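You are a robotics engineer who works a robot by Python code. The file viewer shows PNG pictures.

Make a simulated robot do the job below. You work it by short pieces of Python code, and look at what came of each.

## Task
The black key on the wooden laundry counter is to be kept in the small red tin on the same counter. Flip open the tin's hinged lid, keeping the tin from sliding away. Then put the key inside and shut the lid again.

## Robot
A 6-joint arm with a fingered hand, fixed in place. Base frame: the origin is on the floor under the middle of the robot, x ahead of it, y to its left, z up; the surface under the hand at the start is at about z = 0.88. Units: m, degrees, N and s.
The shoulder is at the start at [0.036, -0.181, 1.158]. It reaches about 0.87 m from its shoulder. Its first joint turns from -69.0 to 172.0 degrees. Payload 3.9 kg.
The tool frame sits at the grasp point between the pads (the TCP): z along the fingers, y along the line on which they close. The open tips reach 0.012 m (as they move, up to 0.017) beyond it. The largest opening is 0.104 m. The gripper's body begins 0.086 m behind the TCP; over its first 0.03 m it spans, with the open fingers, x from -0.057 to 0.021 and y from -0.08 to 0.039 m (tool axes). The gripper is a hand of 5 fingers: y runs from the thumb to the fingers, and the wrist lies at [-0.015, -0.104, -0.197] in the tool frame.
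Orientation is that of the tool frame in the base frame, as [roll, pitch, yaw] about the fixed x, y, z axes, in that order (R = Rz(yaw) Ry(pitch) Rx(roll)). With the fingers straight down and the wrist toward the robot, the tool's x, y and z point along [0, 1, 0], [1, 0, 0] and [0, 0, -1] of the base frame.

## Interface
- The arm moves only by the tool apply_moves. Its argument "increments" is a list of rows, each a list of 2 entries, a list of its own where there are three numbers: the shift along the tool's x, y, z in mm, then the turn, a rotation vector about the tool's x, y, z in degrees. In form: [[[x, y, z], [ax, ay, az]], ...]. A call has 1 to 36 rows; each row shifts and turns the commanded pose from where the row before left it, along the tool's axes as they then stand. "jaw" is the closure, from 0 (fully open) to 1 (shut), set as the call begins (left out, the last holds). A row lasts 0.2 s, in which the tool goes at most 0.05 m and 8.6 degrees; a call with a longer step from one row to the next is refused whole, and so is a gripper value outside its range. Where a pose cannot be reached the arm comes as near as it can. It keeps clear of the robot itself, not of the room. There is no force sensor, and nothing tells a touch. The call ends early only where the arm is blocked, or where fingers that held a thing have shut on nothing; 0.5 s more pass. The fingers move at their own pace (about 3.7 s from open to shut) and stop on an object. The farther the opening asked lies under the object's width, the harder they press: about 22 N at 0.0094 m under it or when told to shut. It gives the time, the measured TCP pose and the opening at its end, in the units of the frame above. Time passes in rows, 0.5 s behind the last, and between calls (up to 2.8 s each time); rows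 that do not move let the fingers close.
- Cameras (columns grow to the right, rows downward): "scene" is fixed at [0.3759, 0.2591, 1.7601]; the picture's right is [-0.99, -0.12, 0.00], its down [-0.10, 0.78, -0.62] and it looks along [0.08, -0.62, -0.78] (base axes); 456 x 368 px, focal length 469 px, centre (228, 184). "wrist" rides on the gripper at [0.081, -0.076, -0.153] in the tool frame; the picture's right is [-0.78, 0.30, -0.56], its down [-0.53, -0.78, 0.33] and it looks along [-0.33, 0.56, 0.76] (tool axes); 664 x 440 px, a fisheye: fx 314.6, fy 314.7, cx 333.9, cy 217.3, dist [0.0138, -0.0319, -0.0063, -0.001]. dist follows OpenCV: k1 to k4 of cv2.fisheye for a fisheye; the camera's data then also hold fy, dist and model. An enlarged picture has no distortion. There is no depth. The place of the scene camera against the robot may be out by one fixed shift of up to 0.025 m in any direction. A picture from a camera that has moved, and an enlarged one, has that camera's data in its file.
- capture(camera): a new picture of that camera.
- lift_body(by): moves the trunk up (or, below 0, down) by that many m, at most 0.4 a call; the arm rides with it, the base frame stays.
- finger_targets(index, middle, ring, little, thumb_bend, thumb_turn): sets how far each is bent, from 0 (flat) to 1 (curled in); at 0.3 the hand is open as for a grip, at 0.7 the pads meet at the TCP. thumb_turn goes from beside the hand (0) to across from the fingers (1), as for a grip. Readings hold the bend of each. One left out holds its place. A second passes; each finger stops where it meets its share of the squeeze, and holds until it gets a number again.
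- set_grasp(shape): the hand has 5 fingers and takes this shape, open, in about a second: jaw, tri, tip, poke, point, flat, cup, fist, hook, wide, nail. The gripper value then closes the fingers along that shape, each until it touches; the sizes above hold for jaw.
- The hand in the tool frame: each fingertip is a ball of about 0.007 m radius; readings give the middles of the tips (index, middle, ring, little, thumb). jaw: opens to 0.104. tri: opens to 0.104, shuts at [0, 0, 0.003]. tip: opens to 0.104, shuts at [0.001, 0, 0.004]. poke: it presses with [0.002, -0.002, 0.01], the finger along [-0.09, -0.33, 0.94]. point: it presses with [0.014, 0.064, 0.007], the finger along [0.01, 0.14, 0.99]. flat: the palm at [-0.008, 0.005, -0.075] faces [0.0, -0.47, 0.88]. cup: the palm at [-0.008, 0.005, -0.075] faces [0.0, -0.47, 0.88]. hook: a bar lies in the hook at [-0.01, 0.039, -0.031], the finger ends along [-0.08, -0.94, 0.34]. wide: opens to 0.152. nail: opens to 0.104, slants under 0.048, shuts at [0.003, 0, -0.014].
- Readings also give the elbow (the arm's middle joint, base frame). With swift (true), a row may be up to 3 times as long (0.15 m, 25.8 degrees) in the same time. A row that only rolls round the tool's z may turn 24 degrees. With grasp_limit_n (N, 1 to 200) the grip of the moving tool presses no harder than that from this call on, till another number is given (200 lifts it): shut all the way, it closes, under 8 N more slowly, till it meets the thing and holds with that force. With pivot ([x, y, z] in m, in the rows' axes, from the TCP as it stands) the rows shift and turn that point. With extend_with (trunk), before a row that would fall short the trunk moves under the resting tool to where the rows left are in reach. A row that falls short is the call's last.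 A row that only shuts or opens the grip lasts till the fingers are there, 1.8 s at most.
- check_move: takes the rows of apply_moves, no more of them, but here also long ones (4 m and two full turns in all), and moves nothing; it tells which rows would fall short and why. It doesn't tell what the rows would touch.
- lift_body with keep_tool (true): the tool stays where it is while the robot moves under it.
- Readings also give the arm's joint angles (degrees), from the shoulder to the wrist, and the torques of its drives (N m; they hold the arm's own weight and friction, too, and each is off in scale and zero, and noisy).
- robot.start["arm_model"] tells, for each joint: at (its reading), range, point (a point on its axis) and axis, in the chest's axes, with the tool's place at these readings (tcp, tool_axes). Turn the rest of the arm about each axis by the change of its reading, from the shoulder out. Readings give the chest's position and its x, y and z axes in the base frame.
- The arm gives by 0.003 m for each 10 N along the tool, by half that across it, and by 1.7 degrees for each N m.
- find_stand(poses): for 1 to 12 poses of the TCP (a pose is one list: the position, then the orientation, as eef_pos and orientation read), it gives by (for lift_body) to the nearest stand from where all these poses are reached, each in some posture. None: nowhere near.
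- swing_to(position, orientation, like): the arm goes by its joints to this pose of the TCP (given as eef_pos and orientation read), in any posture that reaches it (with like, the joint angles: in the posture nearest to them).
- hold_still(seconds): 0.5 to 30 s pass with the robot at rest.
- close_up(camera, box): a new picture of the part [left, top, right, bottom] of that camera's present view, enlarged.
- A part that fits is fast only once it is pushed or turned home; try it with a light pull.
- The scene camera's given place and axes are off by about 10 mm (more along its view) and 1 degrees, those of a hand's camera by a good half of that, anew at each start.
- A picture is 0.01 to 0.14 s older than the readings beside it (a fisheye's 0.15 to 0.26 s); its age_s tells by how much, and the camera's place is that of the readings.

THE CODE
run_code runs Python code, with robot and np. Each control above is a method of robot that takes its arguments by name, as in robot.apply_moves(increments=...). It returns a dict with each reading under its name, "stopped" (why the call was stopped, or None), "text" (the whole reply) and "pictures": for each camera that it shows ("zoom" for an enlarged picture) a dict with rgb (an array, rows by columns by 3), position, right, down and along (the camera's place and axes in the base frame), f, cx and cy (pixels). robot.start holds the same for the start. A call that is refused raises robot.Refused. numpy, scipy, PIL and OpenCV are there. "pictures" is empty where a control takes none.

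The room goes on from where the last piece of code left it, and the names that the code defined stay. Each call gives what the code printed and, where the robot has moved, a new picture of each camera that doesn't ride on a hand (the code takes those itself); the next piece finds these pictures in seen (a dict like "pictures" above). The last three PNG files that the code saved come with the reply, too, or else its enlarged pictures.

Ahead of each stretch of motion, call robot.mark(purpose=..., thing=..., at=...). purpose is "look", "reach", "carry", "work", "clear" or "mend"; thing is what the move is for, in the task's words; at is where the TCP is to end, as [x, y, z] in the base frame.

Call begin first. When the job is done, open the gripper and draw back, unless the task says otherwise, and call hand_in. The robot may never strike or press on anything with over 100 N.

Request:
begin()

```text
The code runs in /workdir/runs/start0.
time_s: 0.0
eef_pos: [0.3398, -0.2808, 1.284]
orientation: [179.9, -0.1, 90.0]
grip_width: 0.1038
shape: jaw
bend: [0.3, 0.3, 0.3, 0.3, 0.3, 0.97]
fingertips: [[0.0065, 0.0579, 0.0026], [-0.0107, 0.0592, 0.0044], [-0.0275, 0.0596, 0.0003], [-0.0435, 0.0571, -0.0192], [-0.0002, -0.0588, 0.0024]]
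joint angles: [30.3, 141.5, 0.0, 106.4, -42.2, 65.2, -168.8]
joint torques: [2.77, 7.57, -0.71, -5.96, 0.67, -0.71, -0.08]
elbow: [-0.0452, -0.389, 1.4085]
trunk travel left (down, up): [-0.266, 0.192]
chest position: [-0.0044, -0.0035, 1.1604]
chest axes: [[0.9952, 0.0001, -0.0974], [0.0002, 1.0, 0.0032], [0.0974, -0.0032, 0.9952]]
at 0 s; pictures: scene
```

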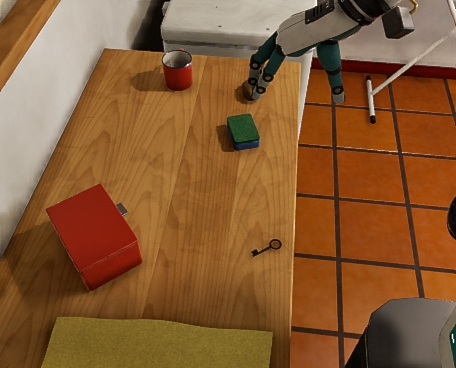

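```python
from PIL import Image
print(robot.start.keys())
print(robot.start['arm_model'])
p=robot.start['pictures']['scene']
print({k:v for k,v in p.items() if k!='rgb'})
a=robot.close_up(camera='scene',box=[30,170,170,300])
b=robot.close_up(camera='scene',box=[230,215,306,276])
w=robot.capture(camera='wrist')
for n,r in (('a',a),('b',b),('w',w)):
    for k,v in r['pictures'].items():
        Image.fromarray(v['rgb']).save(n+'.png'); print(n,k,v['rgb'].shape,{kk:vv for kk,vv in v.items() if kk!='rgb'})
```

```text
dict_keys(['stopped', 'text', 'time_s', 'eef_pos', 'orientation', 'grip_width', 'shape', 'bend', 'fingertips', 'joint angles', 'joint torques', 'elbow', 'trunk travel left (down, up)', 'chest position', 'chest axes', 'pictures', 'arm_model'])
{'at': [30.3, 141.54, 0.0, 106.42, -42.16, 65.16, -168.84], 'range': [[-66.0, 170.0], [-23.0, 147.0], [0.0, 0.0], [2.0, 144.0], [-164.0, 164.0], [-115.0, 115.0], [-172.0, 172.0]], 'point': [[0.0398, -0.1079, 0.0014], [0.0398, -0.1776, 0.0016], [0.0005, -0.2392, 0.0689], [-0.0652, -0.3827, 0.2411], [0.0219, -0.3833, 0.2931], [0.2068, -0.2864, 0.3449], [0.244, -0.2866, 0.3044]], 'axis': [[-0.0003, -1.0, 0.0032], [-0.8634, -0.0013, -0.5045], [0.0, 0.0, 0.0], [-0.3136, 0.7848, 0.5346], [0.9399, 0.1765, 0.2922], [-0.1419, 0.9805, -0.136], [0.6767, -0.0042, -0.7363]], 'slides': [False, False, False, False, False, False, False], 'tcp': [0.33, -0.2724, 0.1587], 'tool_axes': [[0.0007, 1.0, -0.0051], [0.9953, -0.0002, 0.0973], [0.0973, -0.0051, -0.9952]]}
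{'position': array([0.3759, 0.2591, 1.7601]), 'right': array([-0.9923, -0.1238,  0.    ]), 'down': array([-0.0968,  0.7762, -0.623 ]), 'along': array([ 0.0771, -0.6182, -0.7822]), 'f': 468.8, 'cx': 228.0, 'cy': 184.0, 'age_s': 0.019}
a zoom (368, 456, 3) {'position': array([0.3759, 0.2591, 1.7601]), 'right': array([-0.9923, -0.1238,  0.    ]), 'down': array([-0.0968,  0.7762, -0.623 ]), 'along': array([ 0.0771, -0.6182, -0.7822]), 'f': 1327.0, 'cx': 590.3, 'cy': 39.6, 'age_s': 0.019}
b zoom (368, 456, 3) {'position': array([0.3759, 0.2591, 1.7601]), 'right': array([-0.9923, -0.1238,  0.    ]), 'down': array([-0.0968,  0.7762, -0.623 ]), 'along': array([ 0.0771, -0.6182, -0.7822]), 'f': 2812.7, 'cx': -12.0, 'cy': -185.0, 'age_s': 0.019}
w wrist (440, 664, 3) {'position': array([ 0.263 , -0.1991,  1.4378]), 'right': array([ 0.2962, -0.7762,  0.5566]), 'down': array([-0.7773, -0.5346, -0.3319]), 'along': array([ 0.5552, -0.3343, -0.7616]), 'f': 314.6, 'cx': 333.9, 'cy': 217.3, 'fy': 314.7, 'dist': array([ 0.0138, -0.0319, -0.0063, -0.001 ]), 'model': 'fisheye', 'age_s': 0.162}
at 0 s; pictures: a.png, b.png, w.png
```

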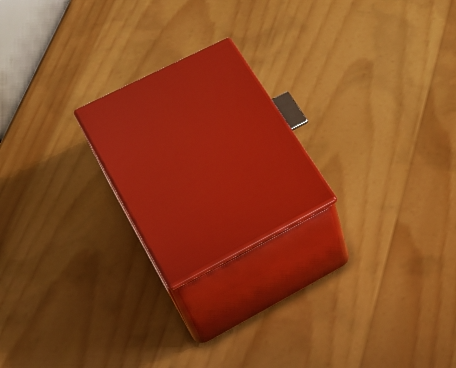

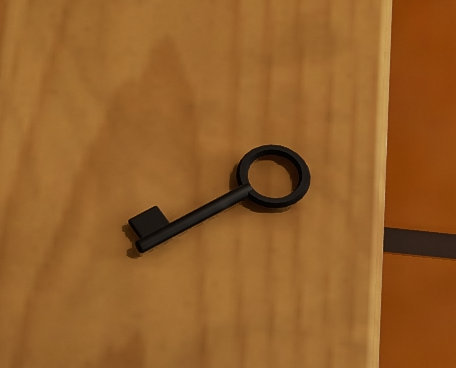

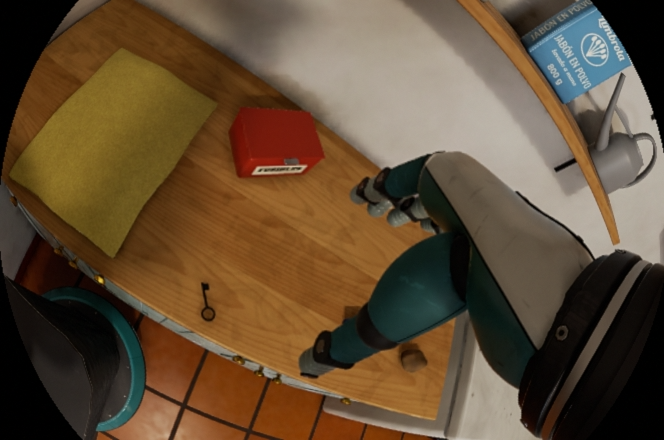

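```python
S0=robot.start['pictures']['scene']; A=a['pictures']['zoom']; B=b['pictures']['zoom']; W0=w['pictures']['wrist']
c=robot.close_up(camera='wrist',box=[215,95,340,190])['pictures']['zoom']
d=robot.close_up(camera='wrist',box=[165,270,255,335])['pictures']['zoom']
e=robot.close_up(camera='scene',box=[80,180,156,241])['pictures']['zoom']
def info(v): return {kk:vv for kk,vv in v.items() if kk!='rgb'}
def save(v,n,s=1):
    im=Image.fromarray(v['rgb'] if isinstance(v,dict) else v)
    if s!=1: im=im.resize((int(im.width*s),int(im.height*s)),Image.LANCZOS)
    im.save(n+'.png')
for n,v in (('c',c),('d',d),('e',e)):
    save(v,n,2 if n!='d' else 1); print(v['rgb'].shape,info(v))
```

```text
(664, 664, 3) {'position': array([ 0.263 , -0.1991,  1.4378]), 'right': array([ 0.2962, -0.7762,  0.5566]), 'down': array([-0.7773, -0.5346, -0.3319]), 'along': array([ 0.5552, -0.3343, -0.7616]), 'f': 1510.4, 'cx': 632.8, 'cy': 723.3, 'age_s': 0.162}
(664, 664, 3) {'position': array([ 0.263 , -0.1991,  1.4378]), 'right': array([ 0.2962, -0.7762,  0.5566]), 'down': array([-0.7773, -0.5346, -0.3319]), 'along': array([ 0.5552, -0.3343, -0.7616]), 'f': 1788.4, 'cx': 1125.7, 'cy': -214.7, 'age_s': 0.162}
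(368, 456, 3) {'position': array([0.3759, 0.2591, 1.7601]), 'right': array([-0.9923, -0.1238,  0.    ]), 'down': array([-0.0968,  0.7762, -0.623 ]), 'along': array([ 0.0771, -0.6182, -0.7822]), 'f': 2812.7, 'cx': 888.0, 'cy': 25.0, 'age_s': 0.019}
at 0 s; pictures: c.png, d.png, e.png
```

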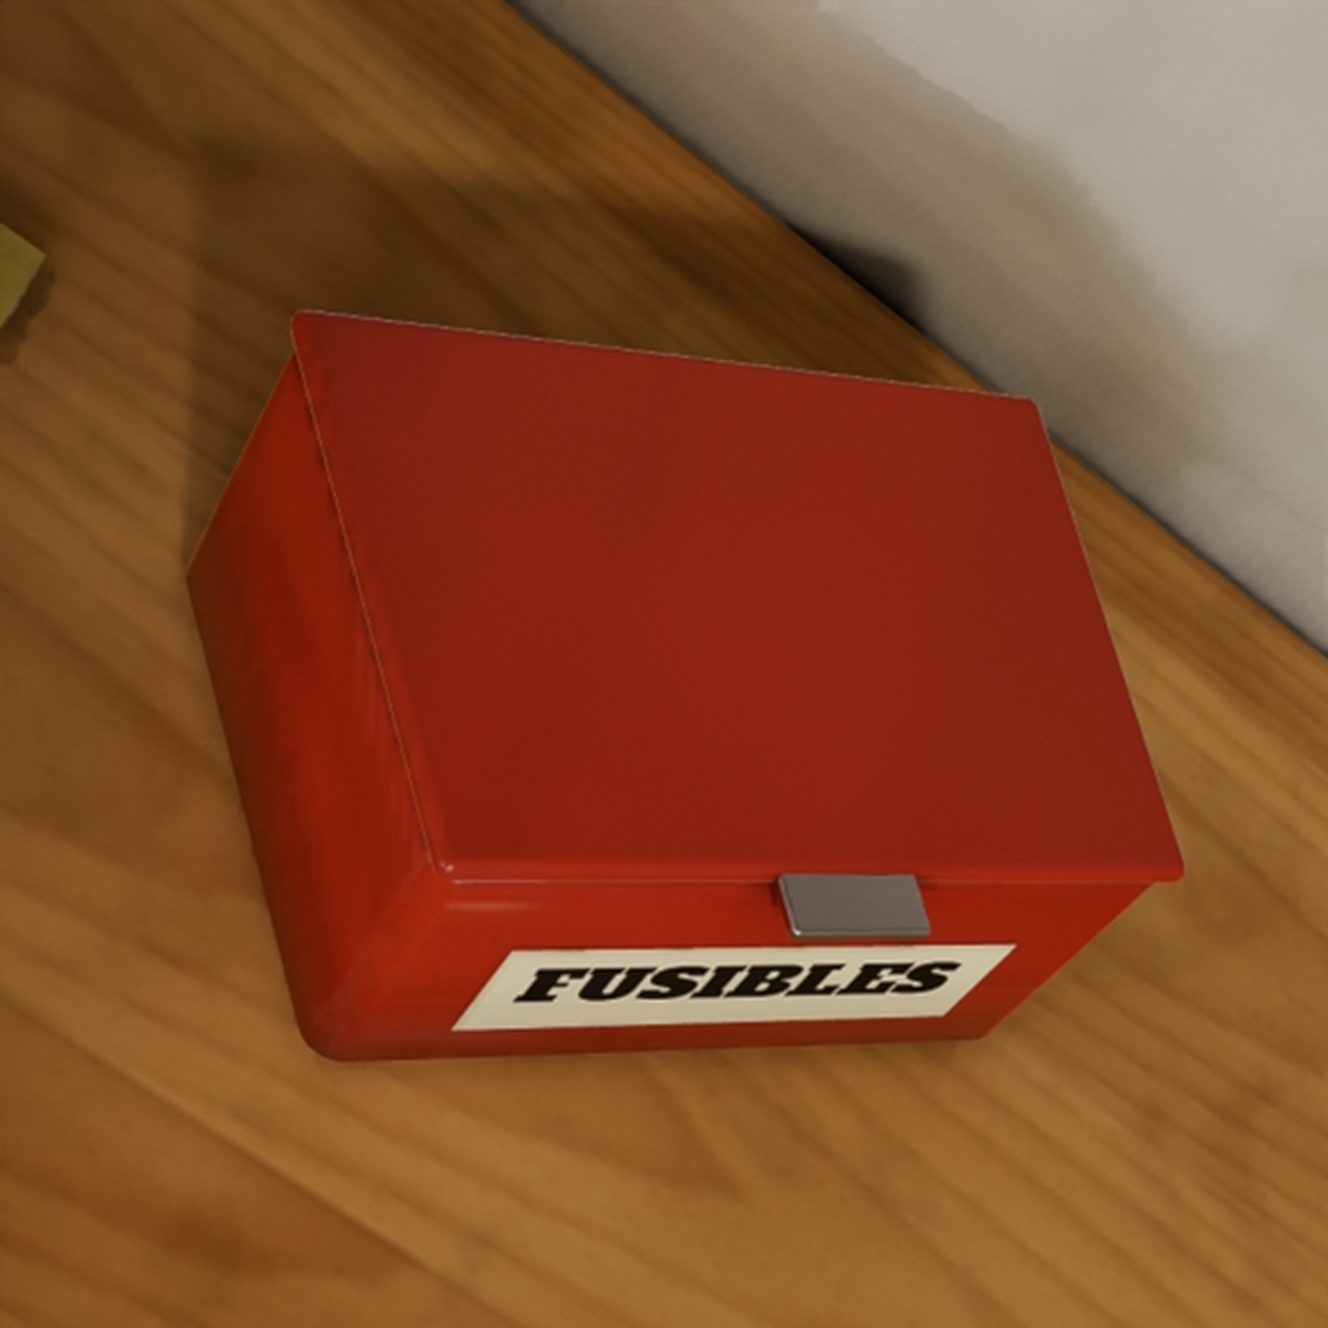

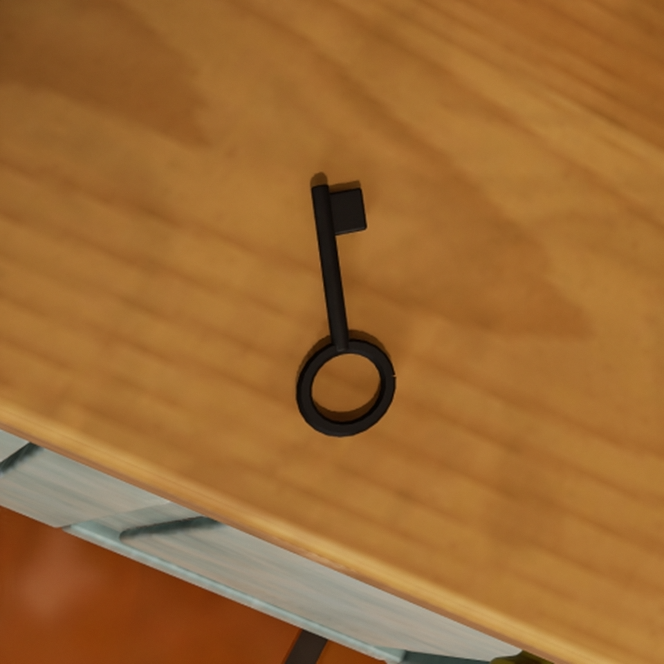

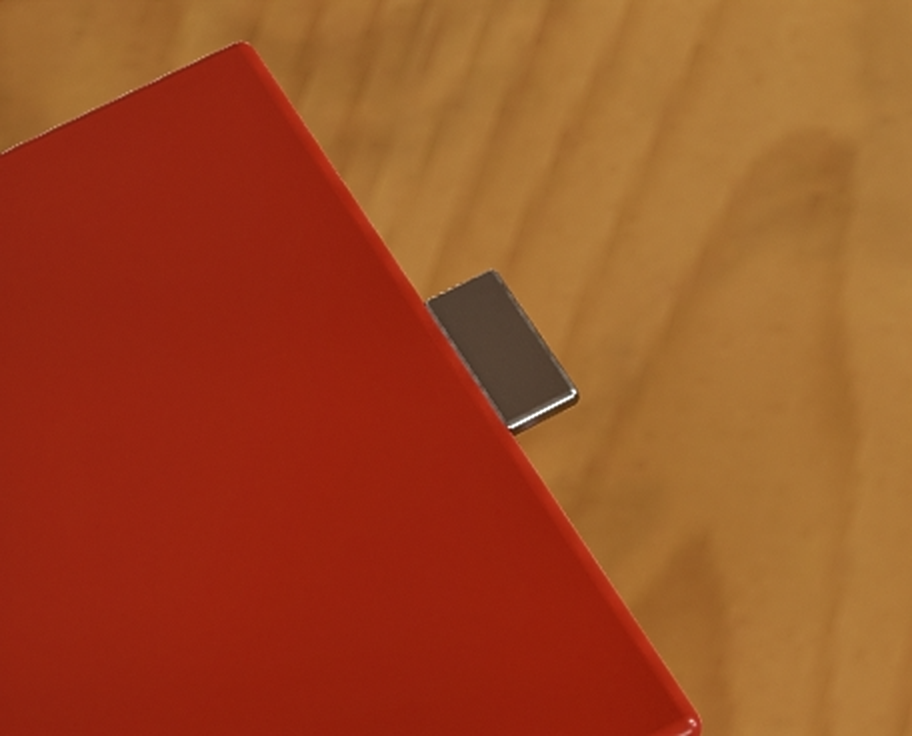

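```python
import cv2
from scipy.spatial.transform import Rotation as Rot
np.set_printoptions(precision=4,suppress=True)
def ray(v,u,w):
    if v.get('model')=='fisheye':
        K=np.array([[v['f'],0,v['cx']],[0,v['fy'],v['cy']],[0,0,1]])
        x,y=cv2.fisheye.undistortPoints(np.array([[[u,w]]],float),K,np.array(v['dist'],float))[0,0]
    else:
        x,y=(u-v['cx'])/v['f'],(w-v['cy'])/v['f']
    dd=x*np.array(v['right'])+y*np.array(v['down'])+np.array(v['along'])
    return np.array(v['position']),dd/np.linalg.norm(dd)
def tri(*rs):
    M=np.zeros((3,3));bb=np.zeros(3)
    for o,dd in rs:
        P=np.eye(3)-np.outer(dd,dd);M+=P;bb+=P@o
    x=np.linalg.solve(M,bb)
    return x,[round(float(np.linalg.norm(np.cross(x-o,dd))),4) for o,dd in rs]
def onz(r,z):
    o,dd=r; return o+dd*(z-o[2])/dd[2]
def proj(v,P):
    q=np.array(P)-np.array(v['position']); X=np.array([q@v['right'],q@v['down'],q@v['along']])
    if v.get('model')=='fisheye':
        K=np.array([[v['f'],0,v['cx']],[0,v['fy'],v['cy']],[0,0,1]])
        return cv2.fisheye.projectPoints(X.reshape(1,1,3),np.zeros(3),np.zeros(3),K,np.array(v['dist'],float))[0][0,0]
    return np.array([v['cx']+v['f']*X[0]/X[2],v['cy']+v['f']*X[1]/X[2]])
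pairs={'F-':((A,230,37),(c,1187/2,872/2)),'F+':((A,338,198),(c,438/2,873/2)),'B+':((A,171,289),(c,294/2,310/2)),'B-':((A,74,110),(c,1036/2,399/2)),
'tabO-':((e,495/2,269/2),(c,931/2,929/2)),'tabO+':((e,579/2,393/2),(c,794/2,933/2)),'tabI-':((e,427/2,301/2),(c,915/2,874/2)),'tabI+':((e,509/2,428/2),(c,779/2,875/2)),
'ring':((B,274,175),(d,346,388)),'keytip':((B,137,246),(d,319,186)),'bit':((B,156,206),(d,367,229)),'botF+':((A,347,262),(c,318/2,1058/2)),'botB+':((A,199,343),(c,187/2,578/2))}
for k,(p1,p2) in pairs.items():
    print(k,*tri(ray(*p1),ray(*p2)))
for k in ('ring','keytip','bit','botF+','botB+'):
    print(k,onz(ray(*pairs[k][0]),.882),onz(ray(*pairs[k][1]),.882))
```

```text
F- [ 0.7317 -0.3425  0.9578] [0.0005, 0.0005]
F+ [ 0.6136 -0.2106  0.9582] [0.0003, 0.0003]
B+ [ 0.7103 -0.1298  0.9528] [0.0, 0.0]
B- [ 0.8281 -0.263   0.9537] [0.001, 0.001]
tabO- [ 0.6733 -0.2973  0.9583] [0.0002, 0.0002]
tabO+ [ 0.6519 -0.2734  0.9577] [0.0003, 0.0003]
tabI- [ 0.6834 -0.2891  0.9579] [0.0003, 0.0003]
tabI+ [ 0.6623 -0.2651  0.9571] [0.0002, 0.0002]
ring [ 0.342  -0.2859  0.8789] [0.0034, 0.0034]
keytip [ 0.3881 -0.2516  0.8766] [0.0028, 0.0028]
bit [ 0.3831 -0.2693  0.8762] [0.0031, 0.0031]
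botF+ [ 0.6226 -0.2125  0.8639] [0.0015, 0.0015]
botB+ [ 0.7143 -0.1347  0.8585] [0.0005, 0.0005]
ring [ 0.339  -0.2823  0.882 ] [ 0.3447 -0.2868  0.882 ]
keytip [ 0.3856 -0.247   0.882 ] [ 0.3895 -0.2523  0.882 ]
bit [ 0.3803 -0.2641  0.882 ] [ 0.3848 -0.2699  0.882 ]
botF+ [ 0.6164 -0.2018  0.882 ] [ 0.6128 -0.2128  0.882 ]
botB+ [ 0.706  -0.1248  0.882 ] [ 0.6954 -0.137   0.882 ]
at 0 s; pictures: none, as the robot has not moved
```

```python
f1=robot.close_up(camera='scene',box=[235,30,355,127])['pictures']['zoom']
f2=robot.close_up(camera='wrist',box=[335,150,445,250])['pictures']['zoom']
f3=robot.close_up(camera='wrist',box=[280,310,370,400])['pictures']['zoom']
from PIL import ImageDraw
def pose(r): return np.array(r['eef_pos']),Rot.from_euler('xyz',r['orientation'],degrees=True).as_matrix()
def tips(r):
    p,R=pose(r); return p+np.array(r['fingertips'])@R.T
def overlay(v,pts,n,s=2,rad=None,lines=None):
    im=Image.fromarray(v['rgb']); im=im.resize((int(im.width*s),int(im.height*s)),Image.LANCZOS); D=ImageDraw.Draw(im)
    for P in pts:
        u=proj(v,P)*s
        rr=3 if rad is None else rad*v['f']/((np.array(P)-v['position'])@v['along'])*s
        D.ellipse([u[0]-rr,u[1]-rr,u[0]+rr,u[1]+rr],outline=(0,255,255)); D.ellipse([u[0]-1,u[1]-1,u[0]+1,u[1]+1],fill=(255,255,0))
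    for L in (lines or []):
        D.line([tuple(proj(v,P)*s) for P in L],fill=(0,255,0))
    im.save(n+'.png')
st=robot.start
overlay(f1,tips(st),'f1',2,.007);overlay(f2,tips(st),'f2',1.3,.007);overlay(f3,tips(st),'f3',1.3,.007)
print('wall line',onz(ray(S0,104,49),.877),onz(ray(S0,0,257),.877), onz(ray(W0,250,72),.877),onz(ray(W0,370,160),.877))
print('front edge',onz(ray(S0,300,64),.877),onz(ray(S0,290,360),.877))
for u in [(618,243),(560,120),(500,42)]:
    o,dd=ray(W0,*u); print([o+dd*(x-o[0])/dd[0] for x in (.7,.75,.8)])
for u in [(57,0),(0,75),(40,0),(0,50)]:
    o,dd=ray(S0,*u); print([o+dd*(x-o[0])/dd[0] for x in (.7,.75,.8)])
```

```text
wall line [ 0.9142 -0.9261  0.877 ] [ 0.9229 -0.18    0.877 ] [ 0.9041 -0.075   0.877 ] [ 0.9103 -0.4867  0.877 ]
front edge [ 0.3043 -0.9263  0.877 ] [ 0.2973 -0.0392  0.877 ]
[array([ 0.7   , -0.9256,  1.4012]), array([ 0.75  , -1.0087,  1.397 ]), array([ 0.8   , -1.0918,  1.3929])]
[array([ 0.7   , -0.5212,  1.3925]), array([ 0.75  , -0.5581,  1.3874]), array([ 0.8   , -0.5949,  1.3822])]
[array([ 0.7   , -0.359 ,  1.3856]), array([ 0.75  , -0.3773,  1.3796]), array([ 0.8   , -0.3956,  1.3736])]
[array([ 0.7   , -0.3372,  1.3948]), array([ 0.75  , -0.4292,  1.3385]), array([ 0.8   , -0.5212,  1.2821])]
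[array([ 0.7   , -0.152 ,  1.4053]), array([ 0.75  , -0.2154,  1.3506]), array([ 0.8   , -0.2788,  1.2958])]
[array([ 0.7   , -0.2925,  1.4204]), array([ 0.75  , -0.3776,  1.368 ]), array([ 0.8   , -0.4627,  1.3156])]
[array([ 0.7   , -0.1712,  1.4268]), array([ 0.75  , -0.2376,  1.3753]), array([ 0.8   , -0.304 ,  1.3239])]
at 0 s; pictures: f1.png, f2.png, f3.png
```

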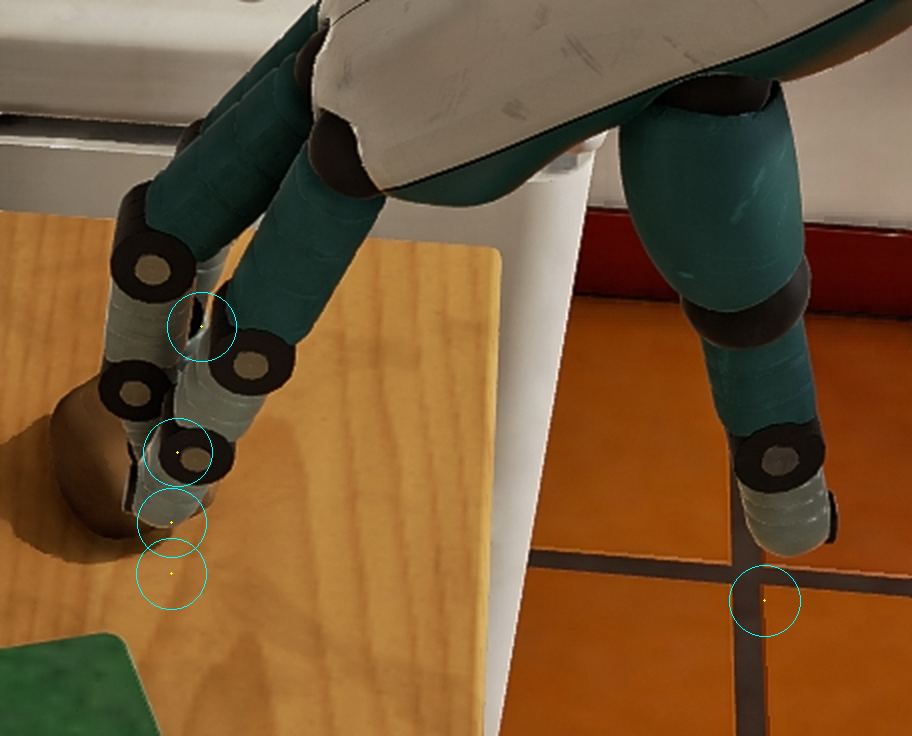

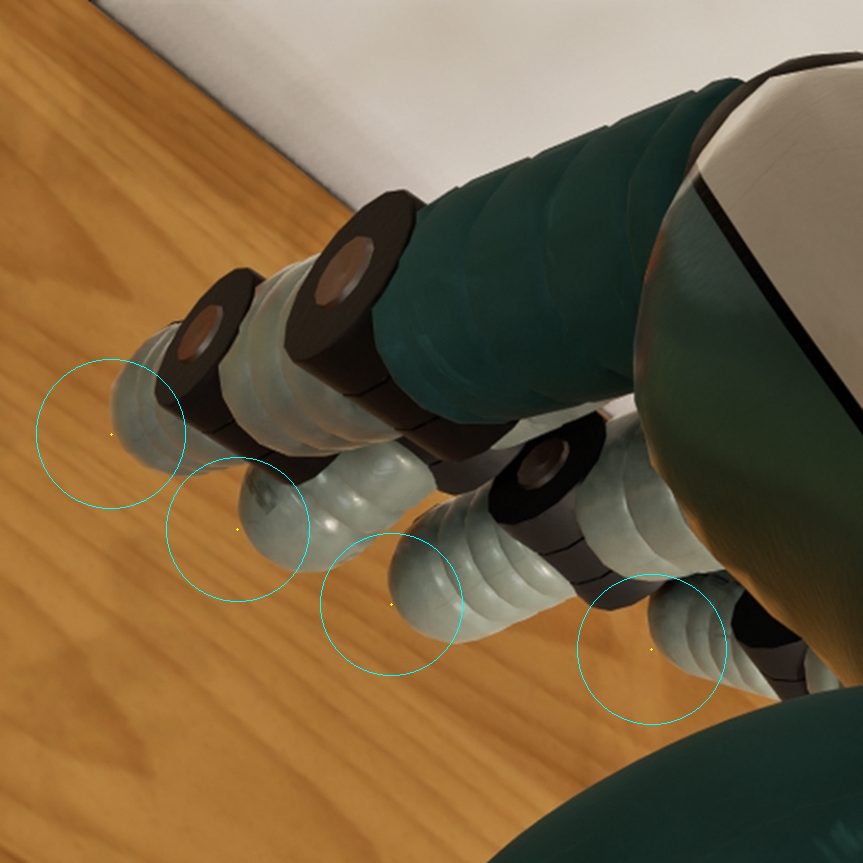

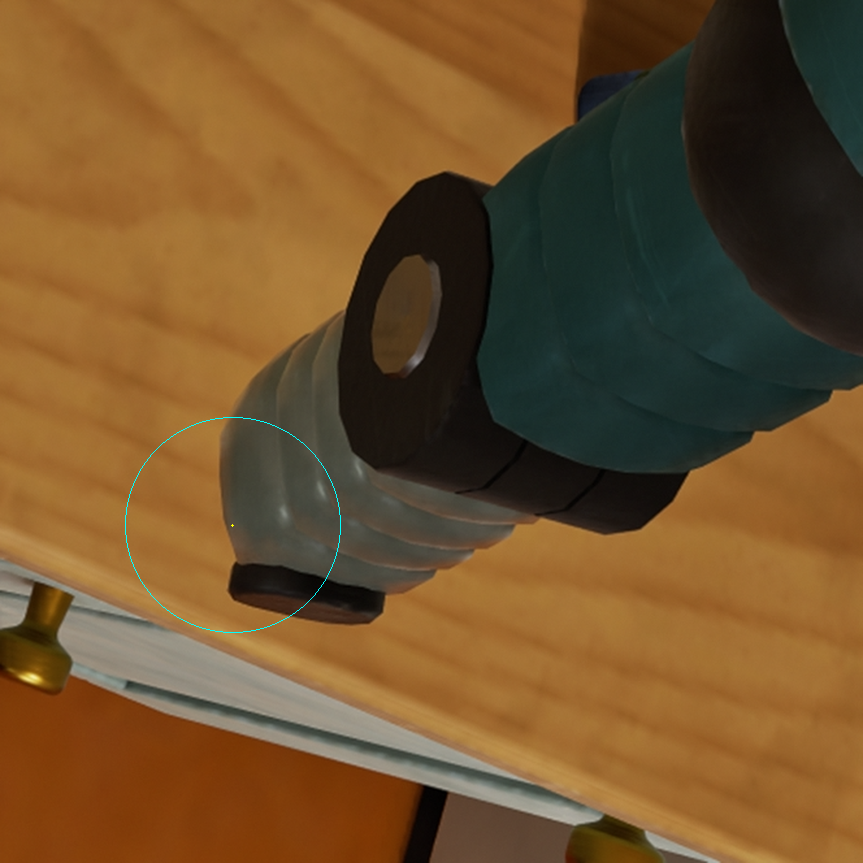

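```python
from scipy.optimize import least_squares
AM=robot.start['arm_model']
def fk(q,r=None):
    r=r or st
    Rm=np.eye(3);t=np.zeros(3);pts=[]
    for i in range(7):
        p=np.array(AM['point'][i]);ax=np.array(AM['axis'][i])
        pts.append(Rm@p+t)
        if np.linalg.norm(ax)<.5: continue
        Ri=Rot.from_rotvec(ax/np.linalg.norm(ax)*np.radians(q[i]-AM['at'][i])).as_matrix()
        t=t+Rm@(p-Ri@p);Rm=Rm@Ri
    C=np.array(r['chest axes']).T;cp=np.array(r['chest position'])
    return cp+C@(Rm@np.array(AM['tcp'])+t),C@Rm@np.array(AM['tool_axes']).T,[cp+C@p for p in pts]
print(fk(st['joint angles']))
idx=[0,1,3,4,5,6]; RG=np.array(AM['range'])[idx]
def ik(P,R,q0,r=None):
    def full(x): q=np.zeros(7);q[idx]=x;return q
    def res(x):
        p,Rr,_=fk(full(x),r);return np.r_[(p-P)*1000,np.degrees(Rot.from_matrix(R.T@Rr).as_rotvec())*3]
    s=least_squares(res,np.clip(np.array(q0)[idx],RG[:,0]+.1,RG[:,1]-.1),bounds=(RG[:,0],RG[:,1]))
    return full(s.x),np.linalg.norm(s.fun)
def ori(yaw,pitch,roll=0):
    # tool z at heading yaw, pitch below horizontal; y up/forward; roll about z
    dd=np.array([np.cos(np.radians(yaw)),np.sin(np.radians(yaw)),0]);up=np.array([0,0,1.])
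    cp,sp=np.cos(np.radians(pitch)),np.sin(np.radians(pitch))
    z=cp*dd-sp*up;y=sp*dd+cp*up;x=np.cross(y,z)
    return np.c_[x,y,z]@Rot.from_euler('z',roll,degrees=True).as_matrix()
def allik(P,R,r=None,n=25):
    out=[];rng=np.random.default_rng(0)
    for i in range(n):
        q0=np.zeros(7);q0[idx]=rng.uniform(RG[:,0],RG[:,1])
        q,e_=ik(P,R,q0,r)
        if e_<.5 and not any(np.abs(q-o).max()<2 for o in out): out.append(q)
    return out
np.set_printoptions(precision=3,suppress=True,linewidth=160)
for nm,P,os in (('tab',[.667,-.281,.957],[(41,30),(20,30),(0,30),(20,45)]),('open',[.79,-.18,1.085],[(41,60),(20,60),(20,75),(0,70)]),('key',[.342,-.286,.89],[(0,90),(36,90),(-54,90),(126,90)]),('in',[.72,-.237,.93],[(41,90),(20,75),(20,65),(0,70)])):
    for o in os:
        print(nm,o)
        for q in allik(np.array(P),ori(*o),n=14): print('    ',q.round(0),fk(q)[2][3])
```

```text
(array([ 0.3394, -0.2766,  1.2853]), array([[ 0.0011,  1.    , -0.0004],
       [ 1.    , -0.0011, -0.0015],
       [-0.0016, -0.0004, -0.9999]]), [array([ 0.0353, -0.1114,  1.1576]), array([ 0.0353, -0.1811,  1.1575]), array([ 0.0028, -0.243 ,  1.2281]), array([-0.0458, -0.3872,  1.4053]), array([ 0.0459, -0.3879,  1.4486]), array([ 0.235 , -0.2912,  1.4826]), array([ 0.268 , -0.2913,  1.4386])])
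tab (41, 30)
     [ 39.  28.   0.  53. -59.  57.  86.] [ 0.223 -0.335  0.931]
     [ 37.  35.   0.  77. 113. -49. -69.] [ 0.201 -0.371  0.941]
tab (20, 30)
     [ 27.  26.   0.  75. -65.  26.  93.] [ 0.17  -0.326  0.89 ]
     [ 24.  27.   0.  99.  69. -24. -35.] [ 0.158 -0.333  0.889]
     [ -64.  145.    0.   76.  -58.  -70. -161.] [ 0.301 -0.369  1.225]
tab (0, 30)
     [ 23.  10.   0.  99.   5. -19.   5.] [ 0.159 -0.237  0.854]
tab (20, 45)
     [  32.   32.    0.   78. -100.   36.  132.] [ 0.185 -0.359  0.92 ]
     [ 30.  25.   0. 100.  49. -44. -18.] [ 0.186 -0.322  0.897]
     [ -55.  145.    0.   79.  -67.  -49. -155.] [ 0.287 -0.369  1.266]
open (41, 60)
     [ 85.   9.   0.  38.  50. -69. -45.] [ 0.363 -0.232  1.129]
open (20, 60)
     [  73.   14.    0.   49. -141.   58.  148.] [ 0.344 -0.259  1.064]
     [ 72.   2.   0.  63.  23. -65. -18.] [ 0.351 -0.194  1.053]
open (20, 75)
     [  89.   11.    0.   26. -152.   65.  148.] [ 0.361 -0.246  1.149]
     [ 87.   1.   0.  39.  17. -71. -19.] [ 0.367 -0.184  1.137]
open (0, 70)
     [ 77.  -5.   0.  53.  -5. -68.   3.] [ 0.358 -0.152  1.082]
key (0, 90)
key (36, 90)
key (-54, 90)
     [  14.   -9.    0.  139.  -43. -114.   24.] [ 0.11  -0.126  0.838]
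key (126, 90)
     [-37. 127.   0. 103. -24.  62.  44.] [ 0.193 -0.445  1.284]
in (41, 90)
     [  80.   17.    0.   20. -144.   75.  120.] [ 0.347 -0.28   1.1  ]
     [ 76.   8.   0.  39.  29. -84. -44.] [ 0.355 -0.226  1.078]
in (20, 75)
     [  57.   20.    0.   59. -140.   66.  148.] [ 0.295 -0.296  0.985]
     [ 55.   8.   0.  73.  25. -74. -20.] [ 0.305 -0.228  0.969]
in (20, 65)
     [  50.   22.    0.   64. -131.   56.  145.] [ 0.271 -0.305  0.959]
     [ 49.  10.   0.  81.  30. -65. -20.] [ 0.279 -0.24   0.94 ]
in (0, 70)
     [ 49.   1.   0.  80.   1. -66.  -0.] [ 0.285 -0.188  0.938]
at 0 s; pictures: none, as the robot has not moved
```

```python
def stand(by,dx=None):
    ang=5.59*(1-by/.192); dx=-.03*by/.192 if dx is None else dx
    return {'chest position':np.array(st['chest position'])+[dx,0,by],'chest axes':Rot.from_euler('y',ang,degrees=True).as_matrix().T}
qn=np.array([30,25,0,100,49,-44,-18.])
for by in (0.06,.12,.18):
    r=stand(by);print('by',by)
    for nm,P,os in (('tab',[.667,-.281,.957],[(41,40),(30,40)]),('open',[.79,-.18,1.08],[(41,60),(30,60),(25,65)]),('key',[.342,-.286,.89],[(-54,90),(-30,90),(-10,90),(70,90),(90,90),(126,90)]),('in',[.73,-.23,.90],[(41,85),(30,80),(20,75)])):
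        for o in os:
            q,e_=ik(np.array(P),ori(*o),qn,r);print('  ',nm,o,q.round(0),round(e_,1),fk(q,r)[2][3])
def eul(R): return list(Rot.from_matrix(R).as_euler('xyz',degrees=True))
print(robot.find_stand(poses=[[.667,-.281,.957]+eul(ori(35,40)),[.79,-.18,1.08]+eul(ori(30,60)),[.342,-.286,.888]+eul(ori(-30,90)),[.73,-.23,.9]+eul(ori(30,80))])['text'])
```

```text
by 0.06
   tab (41, 40) [ 37.  31.   0.  71. 100. -54. -67.] 0.0 [ 0.207 -0.351  0.998]
   tab (30, 40) [ 29.  29.   0.  85.  85. -40. -52.] 0.0 [ 0.177 -0.341  0.97 ]
   open (41, 60) [ 83.   9.   0.  27.  54. -62. -55.] 0.0 [ 0.353 -0.232  1.189]
   open (30, 60) [ 70.   6.   0.  52.  39. -61. -34.] 0.0 [ 0.34  -0.215  1.114]
   open (25, 65) [ 72.   3.   0.  51.  29. -62. -27.] 0.0 [ 0.343 -0.201  1.122]
   key (-54, 90) [   2.   -9.    0.  133.  -38. -102.   34.] 0.0 [ 0.046 -0.129  0.892]
   key (-30, 90) [  -4.    3.    0.  140.  -15. -100.   24.] 0.0 [ 0.013 -0.2    0.888]
   key (-10, 90) [-11.  24.   0. 144.   9. -93.  27.] 2.5 [-0.021 -0.317  0.92 ]
   key (70, 90) [-16.  85.   0. 129.  98. -47. -41.] 0.0 [ 0.045 -0.511  1.184]
   key (90, 90) [  3.  61.   0. 123.  96. -85. -58.] 0.0 [ 0.052 -0.47   1.057]
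   key (126, 90) [  14.   46.    0.  118.   95. -115.  -84.] 15.8 [ 0.094 -0.421  1.   ]
   in (41, 85) [ 77.   8.   0.  17.  36. -63. -57.] 4.4 [ 0.348 -0.227  1.151]
   in (30, 80) [ 61.   8.   0.  46.  32. -65. -39.] 0.0 [ 0.317 -0.226  1.065]
   in (20, 75) [ 52.   6.   0.  59.  26. -60. -26.] 0.0 [ 0.292 -0.218  1.023]
by 0.12
   tab (41, 40) [ 40.  27.   0.  55. 105. -57. -82.] 0.0 [ 0.219 -0.335  1.066]
   tab (30, 40) [ 29.  26.   0.  72.  96. -40. -69.] 0.0 [ 0.179 -0.329  1.031]
   open (41, 60) [ 80.   9.   0.  20.  58. -55. -64.] 8.3 [ 0.343 -0.23   1.239]
   open (30, 60) [ 68.   6.   0.  42.  43. -53. -42.] 0.0 [ 0.329 -0.215  1.171]
   open (25, 65) [ 68.   3.   0.  42.  32. -54. -33.] 0.0 [ 0.331 -0.201  1.175]
   key (-54, 90) [ -6.  -8.   0. 125. -36. -90.  42.] 0.0 [ 0.003 -0.136  0.952]
   key (-30, 90) [-11.   2.   0. 132. -16. -86.  28.] 0.0 [-0.029 -0.195  0.952]
   key (-10, 90) [-16.  17.   0. 135.   4. -81.  21.] 0.0 [-0.052 -0.28   0.971]
   key (70, 90) [ -9.  55.   0. 122.  81. -72. -46.] 0.0 [ 0.01  -0.452  1.089]
   key (90, 90) [  1.  46.   0. 116.  84. -92. -65.] 0.0 [ 0.044 -0.421  1.052]
   key (126, 90) [   9.   38.    0.  111.   83. -115.  -93.] 20.4 [ 0.078 -0.387  1.027]
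   in (41, 85) [ 69.   7.   0.  17.  38. -54. -60.] 20.6 [ 0.331 -0.223  1.181]
   in (30, 80) [ 68.   7.   0.  17.  39. -48. -52.] 3.0 [ 0.329 -0.223  1.175]
   in (20, 75) [ 53.   6.   0.  43.  30. -48. -33.] 0.0 [ 0.291 -0.216  1.096]
by 0.18
   tab (41, 40) [  51.   24.    0.   21.  109.  -63. -105.] 6.7 [ 0.259 -0.318  1.174]
   tab (30, 40) [ 34.  24.   0.  51. 108. -45. -90.] 0.0 [ 0.199 -0.316  1.106]
   open (41, 60) [ 72.   8.   0.  20.  61. -48. -69.] 21.9 [ 0.328 -0.227  1.269]
   open (30, 60) [ 73.   6.   0.  19.  55. -42. -60.] 3.4 [ 0.33  -0.216  1.27 ]
   open (25, 65) [ 74.   4.   0.  17.  42. -40. -48.] 0.9 [ 0.333 -0.202  1.278]
   key (-54, 90) [-10.  -6.   0. 115. -35. -80.  50.] 0.0 [-0.022 -0.145  1.013]
   key (-30, 90) [-15.   2.   0. 121. -17. -74.  31.] 0.0 [-0.051 -0.192  1.015]
   key (-10, 90) [-18.  12.   0. 124.   1. -70.  18.] 0.0 [-0.067 -0.254  1.026]
   key (70, 90) [ -7.  40.   0. 113.  71. -78. -56.] 0.0 [ 0.004 -0.397  1.089]
   key (90, 90) [  1.  36.   0. 106.  74. -95. -74.] 0.0 [ 0.041 -0.375  1.074]
   key (126, 90) [   8.   29.    0.  101.   69. -115. -104.] 21.0 [ 0.075 -0.343  1.06 ]
   in (41, 85) [ 62.   6.   0.  17.  40. -45. -63.] 41.6 [ 0.311 -0.217  1.213]
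   in (30, 80) [ 61.   6.   0.  17.  41. -39. -56.] 25.6 [ 0.309 -0.217  1.207]
   in (20, 75) [ 60.   5.   0.  17.  41. -31. -49.] 10.4 [ 0.306 -0.213  1.2  ]
by: -0.2
at 0 s; pictures: scene
```

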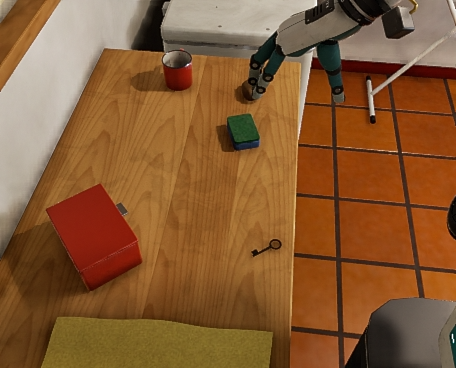

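```python
for nm,P,os in (('tab',[.667,-.281,.957],[(41,40),(30,40),(20,40)]),('open',[.79,-.18,1.08],[(41,60),(30,60),(25,55)]),('key',[.342,-.286,.888],[(-54,90),(-30,90),(-10,90),(60,90),(70,90),(90,90),(105,90),(126,90),(126,80)]),('in',[.73,-.23,.90],[(41,85),(30,80),(20,75),(41,75),(60,70)])):
    for o in os:
        q,e_=ik(np.array(P),ori(*o),qn)
        print(nm,o,robot.find_stand(poses=[P+eul(ori(*o))])['text'],q.round(0),round(e_,1),fk(q)[2][3])
```

```text
tab (41, 40) by: -0.1 [ 38.  34.   0.  82.  95. -53. -54.] 0.0 [ 0.209 -0.366  0.943]
tab (30, 40) by: -0.1 [ 31.  32.   0.  94.  77. -42. -38.] 0.0 [ 0.185 -0.354  0.917]
tab (20, 40) by: 0.0 [ 28.  26.   0. 100.  54. -37. -22.] 0.0 [ 0.175 -0.325  0.893]
open (41, 60) by: None [ 85.   9.   0.  38.  50. -69. -46.] 0.0 [ 0.362 -0.232  1.125]
open (30, 60) by: -0.1 [ 76.   6.   0.  56.  37. -67. -30.] 0.0 [ 0.355 -0.215  1.073]
open (25, 55) by: -0.1 [ 70.   5.   0.  65.  33. -62. -24.] 0.0 [ 0.345 -0.21   1.04 ]
key (-54, 90) by: -0.2 [  13.  -10.    0.  139.  -42. -113.   24.] 0.0 [ 0.108 -0.126  0.838]
key (-30, 90) by: 0.0 [  10.   -0.    0.  144.  -22. -115.   15.] 9.4 [ 0.091 -0.178  0.83 ]
key (-10, 90) by: 0.0 [   9.    9.    0.  144.   -4. -115.   10.] 29.0 [ 0.084 -0.232  0.833]
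key (60, 90) by: 0.1 [ -8.  95.   0. 133. 102. -48. -25.] 24.9 [ 0.071 -0.511  1.178]
key (70, 90) by: 0.1 [-10. 101.   0. 130. 116. -44. -44.] 15.0 [ 0.081 -0.506  1.211]
key (90, 90) by: 0.0 [  4.  79.   0. 127. 111. -73. -57.] 0.0 [ 0.063 -0.506  1.096]
key (105, 90) by: 0.0 [ 15.  62.   0. 123. 107. -99. -63.] 0.0 [ 0.09  -0.473  1.008]
key (126, 90) by: 0.0 [  20.   54.    0.  121.  107. -115.  -76.] 11.1 [ 0.114 -0.447  0.975]
key (126, 80) by: 0.0 [  21.   54.    0.  114.  114. -115.  -78.] 13.6 [ 0.117 -0.448  0.977]
in (41, 85) by: -0.2 [ 73.   8.   0.  39.  34. -77. -47.] 0.0 [ 0.349 -0.23   1.06 ]
in (30, 80) by: -0.2 [ 62.   8.   0.  58.  31. -75. -33.] 0.0 [ 0.325 -0.228  1.002]
in (20, 75) by: -0.2 [ 55.   7.   0.  68.  24. -69. -22.] 0.0 [ 0.304 -0.221  0.966]
in (41, 75) by: -0.2 [ 64.  12.   0.  52.  44. -75. -46.] 0.0 [ 0.328 -0.248  1.016]
in (60, 70) by: -0.2 [ 80.  15.   0.  20.  58. -77. -77.] 11.0 [ 0.352 -0.264  1.101]
at 0 s; pictures: scene
```

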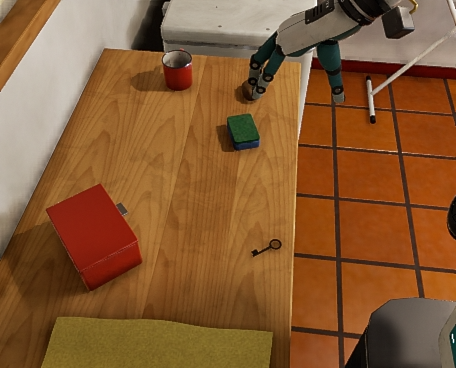

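```python
def row(P0,R0,P1,R1):
    return [list(map(float,R0.T@(np.array(P1)-P0)*1000)),list(map(float,np.degrees(Rot.from_matrix(R0.T@R1).as_rotvec())))]
P0,R0=pose(st)
for nm,P,os in (('tab',[.667,-.281,.957],[(41,40),(30,40),(20,40),(0,45)]),('open',[.79,-.18,1.08],[(41,60),(30,60),(25,55),(10,50)]),('key',[.342,-.286,.888],[(-54,90),(-30,90),(90,90),(126,90)]),('in',[.73,-.23,.90],[(41,85),(30,80),(20,75)])):
    for o in os:
        r=robot.check_move(increments=[row(P0,R0,P,ori(*o))]);print(nm,o,r['text'])
print(r.keys())
```

```text
tab (41, 40) would fall short: row 1 (row 1: joint 6 at its end (1 is at the shoulder); short by 0.279 m and 38.0 degrees; another posture of the arm reaches the last pose; with extend_with the robot looks for a place from which the rows are in reach)
fingertips at the last pose, as now bent (base frame): [[0.693, -0.249, 1.0], [0.705, -0.261, 1.0], [0.714, -0.276, 1.002], [0.712, -0.298, 1.013], [0.639, -0.304, 0.911]]
tab (30, 40) would fall short: row 1 (row 1: joint 6 at its end (1 is at the shoulder); short by 0.197 m and 25.0 degrees; another posture of the arm reaches the last pose; with extend_with the robot looks for a place from which the rows are in reach)
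fingertips at the last pose, as now bent (base frame): [[0.698, -0.255, 1.0], [0.708, -0.269, 1.0], [0.714, -0.285, 1.003], [0.707, -0.306, 1.013], [0.635, -0.298, 0.911]]
tab (20, 40) would fall short: row 1 (row 1: the arm can't take that pose from this posture; short by 0.199 m and 24.0 degrees; another posture of the arm reaches the last pose; with extend_with the robot looks for a place from which the rows are in reach)
fingertips at the last pose, as now bent (base frame): [[0.702, -0.261, 1.0], [0.709, -0.276, 1.0], [0.712, -0.293, 1.003], [0.702, -0.313, 1.013], [0.632, -0.292, 0.911]]
tab (0, 45) would fall short: row 1 (row 1: joint 2 at its end (1 is at the shoulder); short by 0.227 m and 22.0 degrees; another posture of the arm reaches the last pose; with extend_with the robot looks for a place from which the rows are in reach)
fingertips at the last pose, as now bent (base frame): [[0.71, -0.274, 0.996], [0.711, -0.291, 0.996], [0.708, -0.308, 0.999], [0.694, -0.323, 1.011], [0.626, -0.28, 0.914]]
open (41, 60) would fall short: row 1 (row 1: joint 6 at its end (1 is at the shoulder); short by 0.436 m and 44.0 degrees; another posture of the arm reaches the last pose; with extend_with the robot looks for a place from which the rows are in reach)
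fingertips at the last pose, as now bent (base frame): [[0.825, -0.14, 1.106], [0.837, -0.152, 1.106], [0.847, -0.166, 1.109], [0.848, -0.185, 1.125], [0.752, -0.212, 1.049]]
open (30, 60) would fall short: row 1 (row 1: joint 6 at its end (1 is at the shoulder); short by 0.414 m and 35.0 degrees; another posture of the arm reaches the last pose; with extend_with the robot looks for a place from which the rows are in reach)
fingertips at the last pose, as now bent (base frame): [[0.832, -0.148, 1.106], [0.841, -0.162, 1.106], [0.848, -0.177, 1.109], [0.846, -0.196, 1.125], [0.746, -0.204, 1.049]]
open (25, 55) would fall short: row 1 (row 1: joint 6 at its end (1 is at the shoulder); short by 0.379 m and 32.0 degrees; another posture of the arm reaches the last pose; with extend_with the robot looks for a place from which the rows are in reach)
fingertips at the last pose, as now bent (base frame): [[0.832, -0.153, 1.111], [0.84, -0.167, 1.11], [0.846, -0.184, 1.114], [0.841, -0.203, 1.128], [0.747, -0.199, 1.045]]
open (10, 50) would fall short: row 1 (row 1: joint 2 at its end (1 is at the shoulder); short by 0.322 m and 26.0 degrees; another posture of the arm reaches the last pose; with extend_with the robot looks for a place from which the rows are in reach)
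fingertips at the last pose, as now bent (base frame): [[0.834, -0.165, 1.115], [0.839, -0.181, 1.115], [0.839, -0.198, 1.118], [0.828, -0.216, 1.131], [0.747, -0.186, 1.041]]
key (-54, 90) would fall short: row 1 (row 1: joint 2 at its end (1 is at the shoulder); short by 0.132 m and 19.0 degrees; the last pose is in reach with the trunk moved by -0.2 m; with extend_with the robot looks for a place from which the rows are in reach)
fingertips at the last pose, as now bent (base frame): [[0.38, -0.328, 0.886], [0.367, -0.339, 0.885], [0.353, -0.349, 0.889], [0.34, -0.356, 0.908], [0.307, -0.237, 0.887]]
key (-30, 90) would fall short: row 1 (row 1: joint 2, 3 at its end (1 is at the shoulder); short by 0.061 m and 5.0 degrees; another posture of the arm reaches the last pose; with extend_with the robot looks for a place from which the rows are in reach)
fingertips at the last pose, as now bent (base frame): [[0.395, -0.309, 0.886], [0.387, -0.324, 0.885], [0.379, -0.339, 0.889], [0.369, -0.351, 0.908], [0.29, -0.255, 0.887]]
key (90, 90) would fall short: row 1 (row 1: joint 6 at its end (1 is at the shoulder); short by 0.347 m and 80.0 degrees; another posture of the arm reaches the last pose; with extend_with the robot looks for a place from which the rows are in reach)
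fingertips at the last pose, as now bent (base frame): [[0.335, -0.227, 0.886], [0.352, -0.226, 0.885], [0.369, -0.226, 0.889], [0.385, -0.228, 0.908], [0.341, -0.344, 0.887]]
key (126, 90) would fall short: row 1 (row 1: joint 6 at its end (1 is at the shoulder); short by 0.373 m and 120.0 degrees; another posture of the arm reaches the last pose; with extend_with the robot looks for a place from which the rows are in reach)
fingertips at the last pose, as now bent (base frame): [[0.303, -0.242, 0.886], [0.316, -0.231, 0.885], [0.329, -0.221, 0.889], [0.343, -0.214, 0.908], [0.376, -0.333, 0.887]]
in (41, 85) would fall short: row 1 (row 1: joint 6 at its end (1 is at the shoulder); short by 0.461 m and 35.0 degrees; another posture of the arm reaches the last pose; with extend_with the robot looks for a place from which the rows are in reach)
fingertips at the last pose, as now bent (base frame): [[0.769, -0.186, 0.902], [0.781, -0.199, 0.901], [0.792, -0.212, 0.905], [0.799, -0.225, 0.924], [0.685, -0.267, 0.893]]
in (30, 80) would fall short: row 1 (row 1: joint 6 at its end (1 is at the shoulder); short by 0.4 m and 23.0 degrees; another posture of the arm reaches the last pose; with extend_with the robot looks for a place from which the rows are in reach)
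fingertips at the last pose, as now bent (base frame): [[0.776, -0.195, 0.907], [0.786, -0.209, 0.906], [0.794, -0.224, 0.91], [0.797, -0.24, 0.929], [0.679, -0.258, 0.888]]
in (20, 75) would fall short: row 1 (row 1: joint 6 at its end (1 is at the shoulder); short by 0.313 m and 15.0 degrees; another posture of the arm reaches the last pose; with extend_with the robot looks for a place from which the rows are in reach)
fingertips at the last pose, as now bent (base frame): [[0.781, -0.204, 0.912], [0.788, -0.22, 0.911], [0.793, -0.236, 0.915], [0.791, -0.252, 0.933], [0.676, -0.248, 0.883]]
dict_keys(['stopped', 'text', 'would fall short', 'fingertips at the last pose, as now bent (base frame)', 'pictures'])
at 0 s; pictures: scene
```

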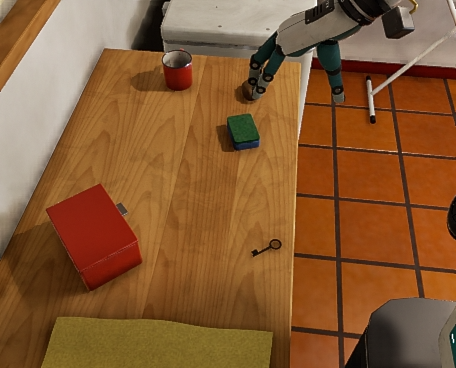

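```python
def zoom(cam,box): return robot.close_up(camera=cam,box=[float(x) for x in box])['pictures']['zoom']
def zat(cam,P,half,full=None):
    full=full or robot.capture(camera=cam)['pictures'][cam]
    u=proj(full,P);H,Wd=full['rgb'].shape[:2]
    hx=half;hy=half if cam=='wrist' else half*368/456
    x=np.clip(u[0],hx,Wd-hx);y=np.clip(u[1],hy,H-hy)
    return zoom(cam,[x-hx,y-hy,x+hx,y+hy])
views={0:{'r':st,'w':[zat('wrist',[x,y,.877],60,W0) for x,y in ((.4,-.28),(.55,-.3),(.55,-.1),(.65,-.42),(.75,-.12),(.4,-.1),(.42,-.5))]}}
SC=[zat('scene',[x,y,.877],60,S0) for x,y in ((.4,-.28),(.55,-.3),(.55,-.1),(.65,-.42),(.75,-.15),(.4,-.1),(.42,-.55),(.7,-.7))]
eT=zat('scene',tips(st)[4],38,S0); eI=zat('scene',tips(st)[0],38,S0)
dv=np.array([np.cos(np.radians(41)),np.sin(np.radians(41)),0]);up=np.array([0,0,1.])
Ppre=np.array([.667,-.281,.957])-.085*dv+.05*up;Rpre=ori(38,45)
q1,e_=ik(Ppre,Rpre,qn);print(q1,e_,fk(q1)[2])
q0=np.array(st['joint angles'])
for s in np.linspace(0,1,11):
    p,R,pts=fk(q0+(q1-q0)*s);print(round(s,1),p,R[:,2],pts[3],pts[6])
```

```text
[ 28.875  53.046   0.     97.189 101.107 -46.793 -39.553] 2.6317175940964625e-13 [array([ 0.035, -0.111,  1.158]), array([ 0.035, -0.181,  1.158]), array([ 0.059, -0.26 ,  1.103]), array([ 0.141, -0.446,  0.987]), array([ 0.237, -0.46 ,  1.016]), array([ 0.444, -0.48 ,  1.073]), array([ 0.487, -0.446,  1.065])]
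0.0 [ 0.339 -0.277  1.285] [-0.    -0.002 -1.   ] [-0.046 -0.387  1.405] [ 0.268 -0.291  1.439]
0.1 [ 0.369 -0.221  1.335] [ 0.124  0.534 -0.836] [-0.031 -0.425  1.374] [ 0.279 -0.309  1.449]
0.2 [ 0.391 -0.21   1.412] [ 0.189  0.902 -0.388] [-0.014 -0.456  1.338] [ 0.291 -0.339  1.458]
0.3 [ 0.413 -0.253  1.486] [0.233 0.954 0.188] [ 0.005 -0.481  1.297] [ 0.306 -0.382  1.457]
0.4 [ 0.443 -0.34   1.524] [0.306 0.674 0.673] [ 0.025 -0.499  1.254] [ 0.326 -0.432  1.441]
0.5 [ 0.484 -0.443  1.505] [0.439 0.189 0.878] [ 0.046 -0.509  1.208] [ 0.353 -0.481  1.405]
0.6 [ 0.533 -0.526  1.428] [ 0.622 -0.28   0.731] [ 0.066 -0.512  1.161] [ 0.383 -0.518  1.349]
0.7 [ 0.581 -0.56   1.308] [ 0.796 -0.522  0.307] [ 0.087 -0.507  1.115] [ 0.415 -0.536  1.278]
0.8 [ 0.614 -0.531  1.179] [ 0.879 -0.43  -0.204] [ 0.106 -0.494  1.069] [ 0.446 -0.529  1.2  ]
0.9 [ 0.623 -0.449  1.071] [ 0.806 -0.053 -0.59 ] [ 0.125 -0.473  1.026] [ 0.471 -0.498  1.127]
1.0 [ 0.603 -0.337  1.007] [ 0.557  0.435 -0.707] [ 0.141 -0.446  0.987] [ 0.487 -0.446  1.065]
at 0 s; pictures: 064_zoom.png, 065_zoom.png, 066_zoom.png
```

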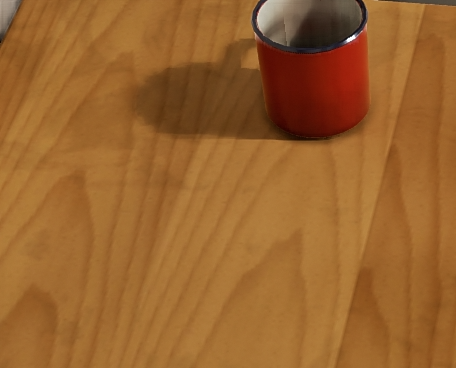

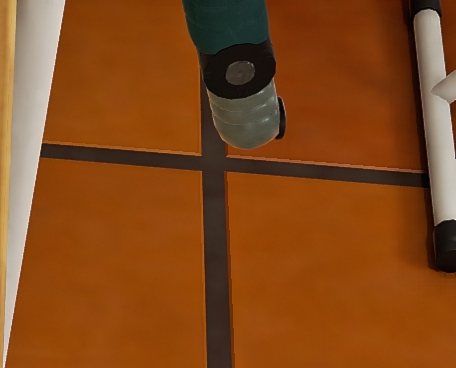

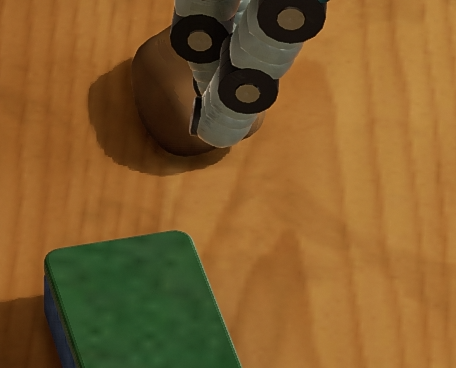

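```python
Pa=np.array([.575,-.335,1.075]);Ra=ori(25,55)
qa,e_=ik(Pa,Ra,qn);print(qa,e_,fk(qa)[2][3])
robot.mark(purpose='reach',thing="the tin's hinged lid",at=list(Pa))
try:
    r=robot.swing_to(position=list(Pa),orientation=eul(Ra),like=list(map(float,qa)));print(r['text'])
    W1=robot.capture(camera='wrist')['pictures']['wrist'];save(W1,'w',1.5)
except robot.Refused as ex: print('refused',ex)
```

```text
[ 29.738  57.97    0.    114.864  69.988 -53.082   0.821] 3.0293957252783263e-13 [ 0.134 -0.462  1.01 ]
time_s: 5.3
eef_pos: [0.5753, -0.3343, 1.075]
orientation: [145.0, 0.0, 115.1]
grip_width: 0.1038
shape: jaw
bend: [0.3, 0.3, 0.3, 0.3, 0.3, 0.97]
fingertips: [[0.0065, 0.0579, 0.0026], [-0.0107, 0.0592, 0.0044], [-0.0275, 0.0596, 0.0003], [-0.0435, 0.0571, -0.0192], [-0.0002, -0.0588, 0.0024]]
joint angles: [-11.9, 122.6, 0.0, 115.6, 111.4, 11.5, 0.7]
joint torques: [10.27, 11.81, -0.47, -3.37, -0.67, 1.0, -0.04]
elbow: [0.1182, -0.4591, 1.3189]
trunk travel left (down, up): [-0.266, 0.192]
chest position: [-0.0031, -0.0037, 1.1597]
chest axes: [[0.9951, 0.0004, -0.0985], [0.0, 1.0, 0.0036], [0.0985, -0.0036, 0.9951]]
at 5 s; pictures: scene, w.png
```

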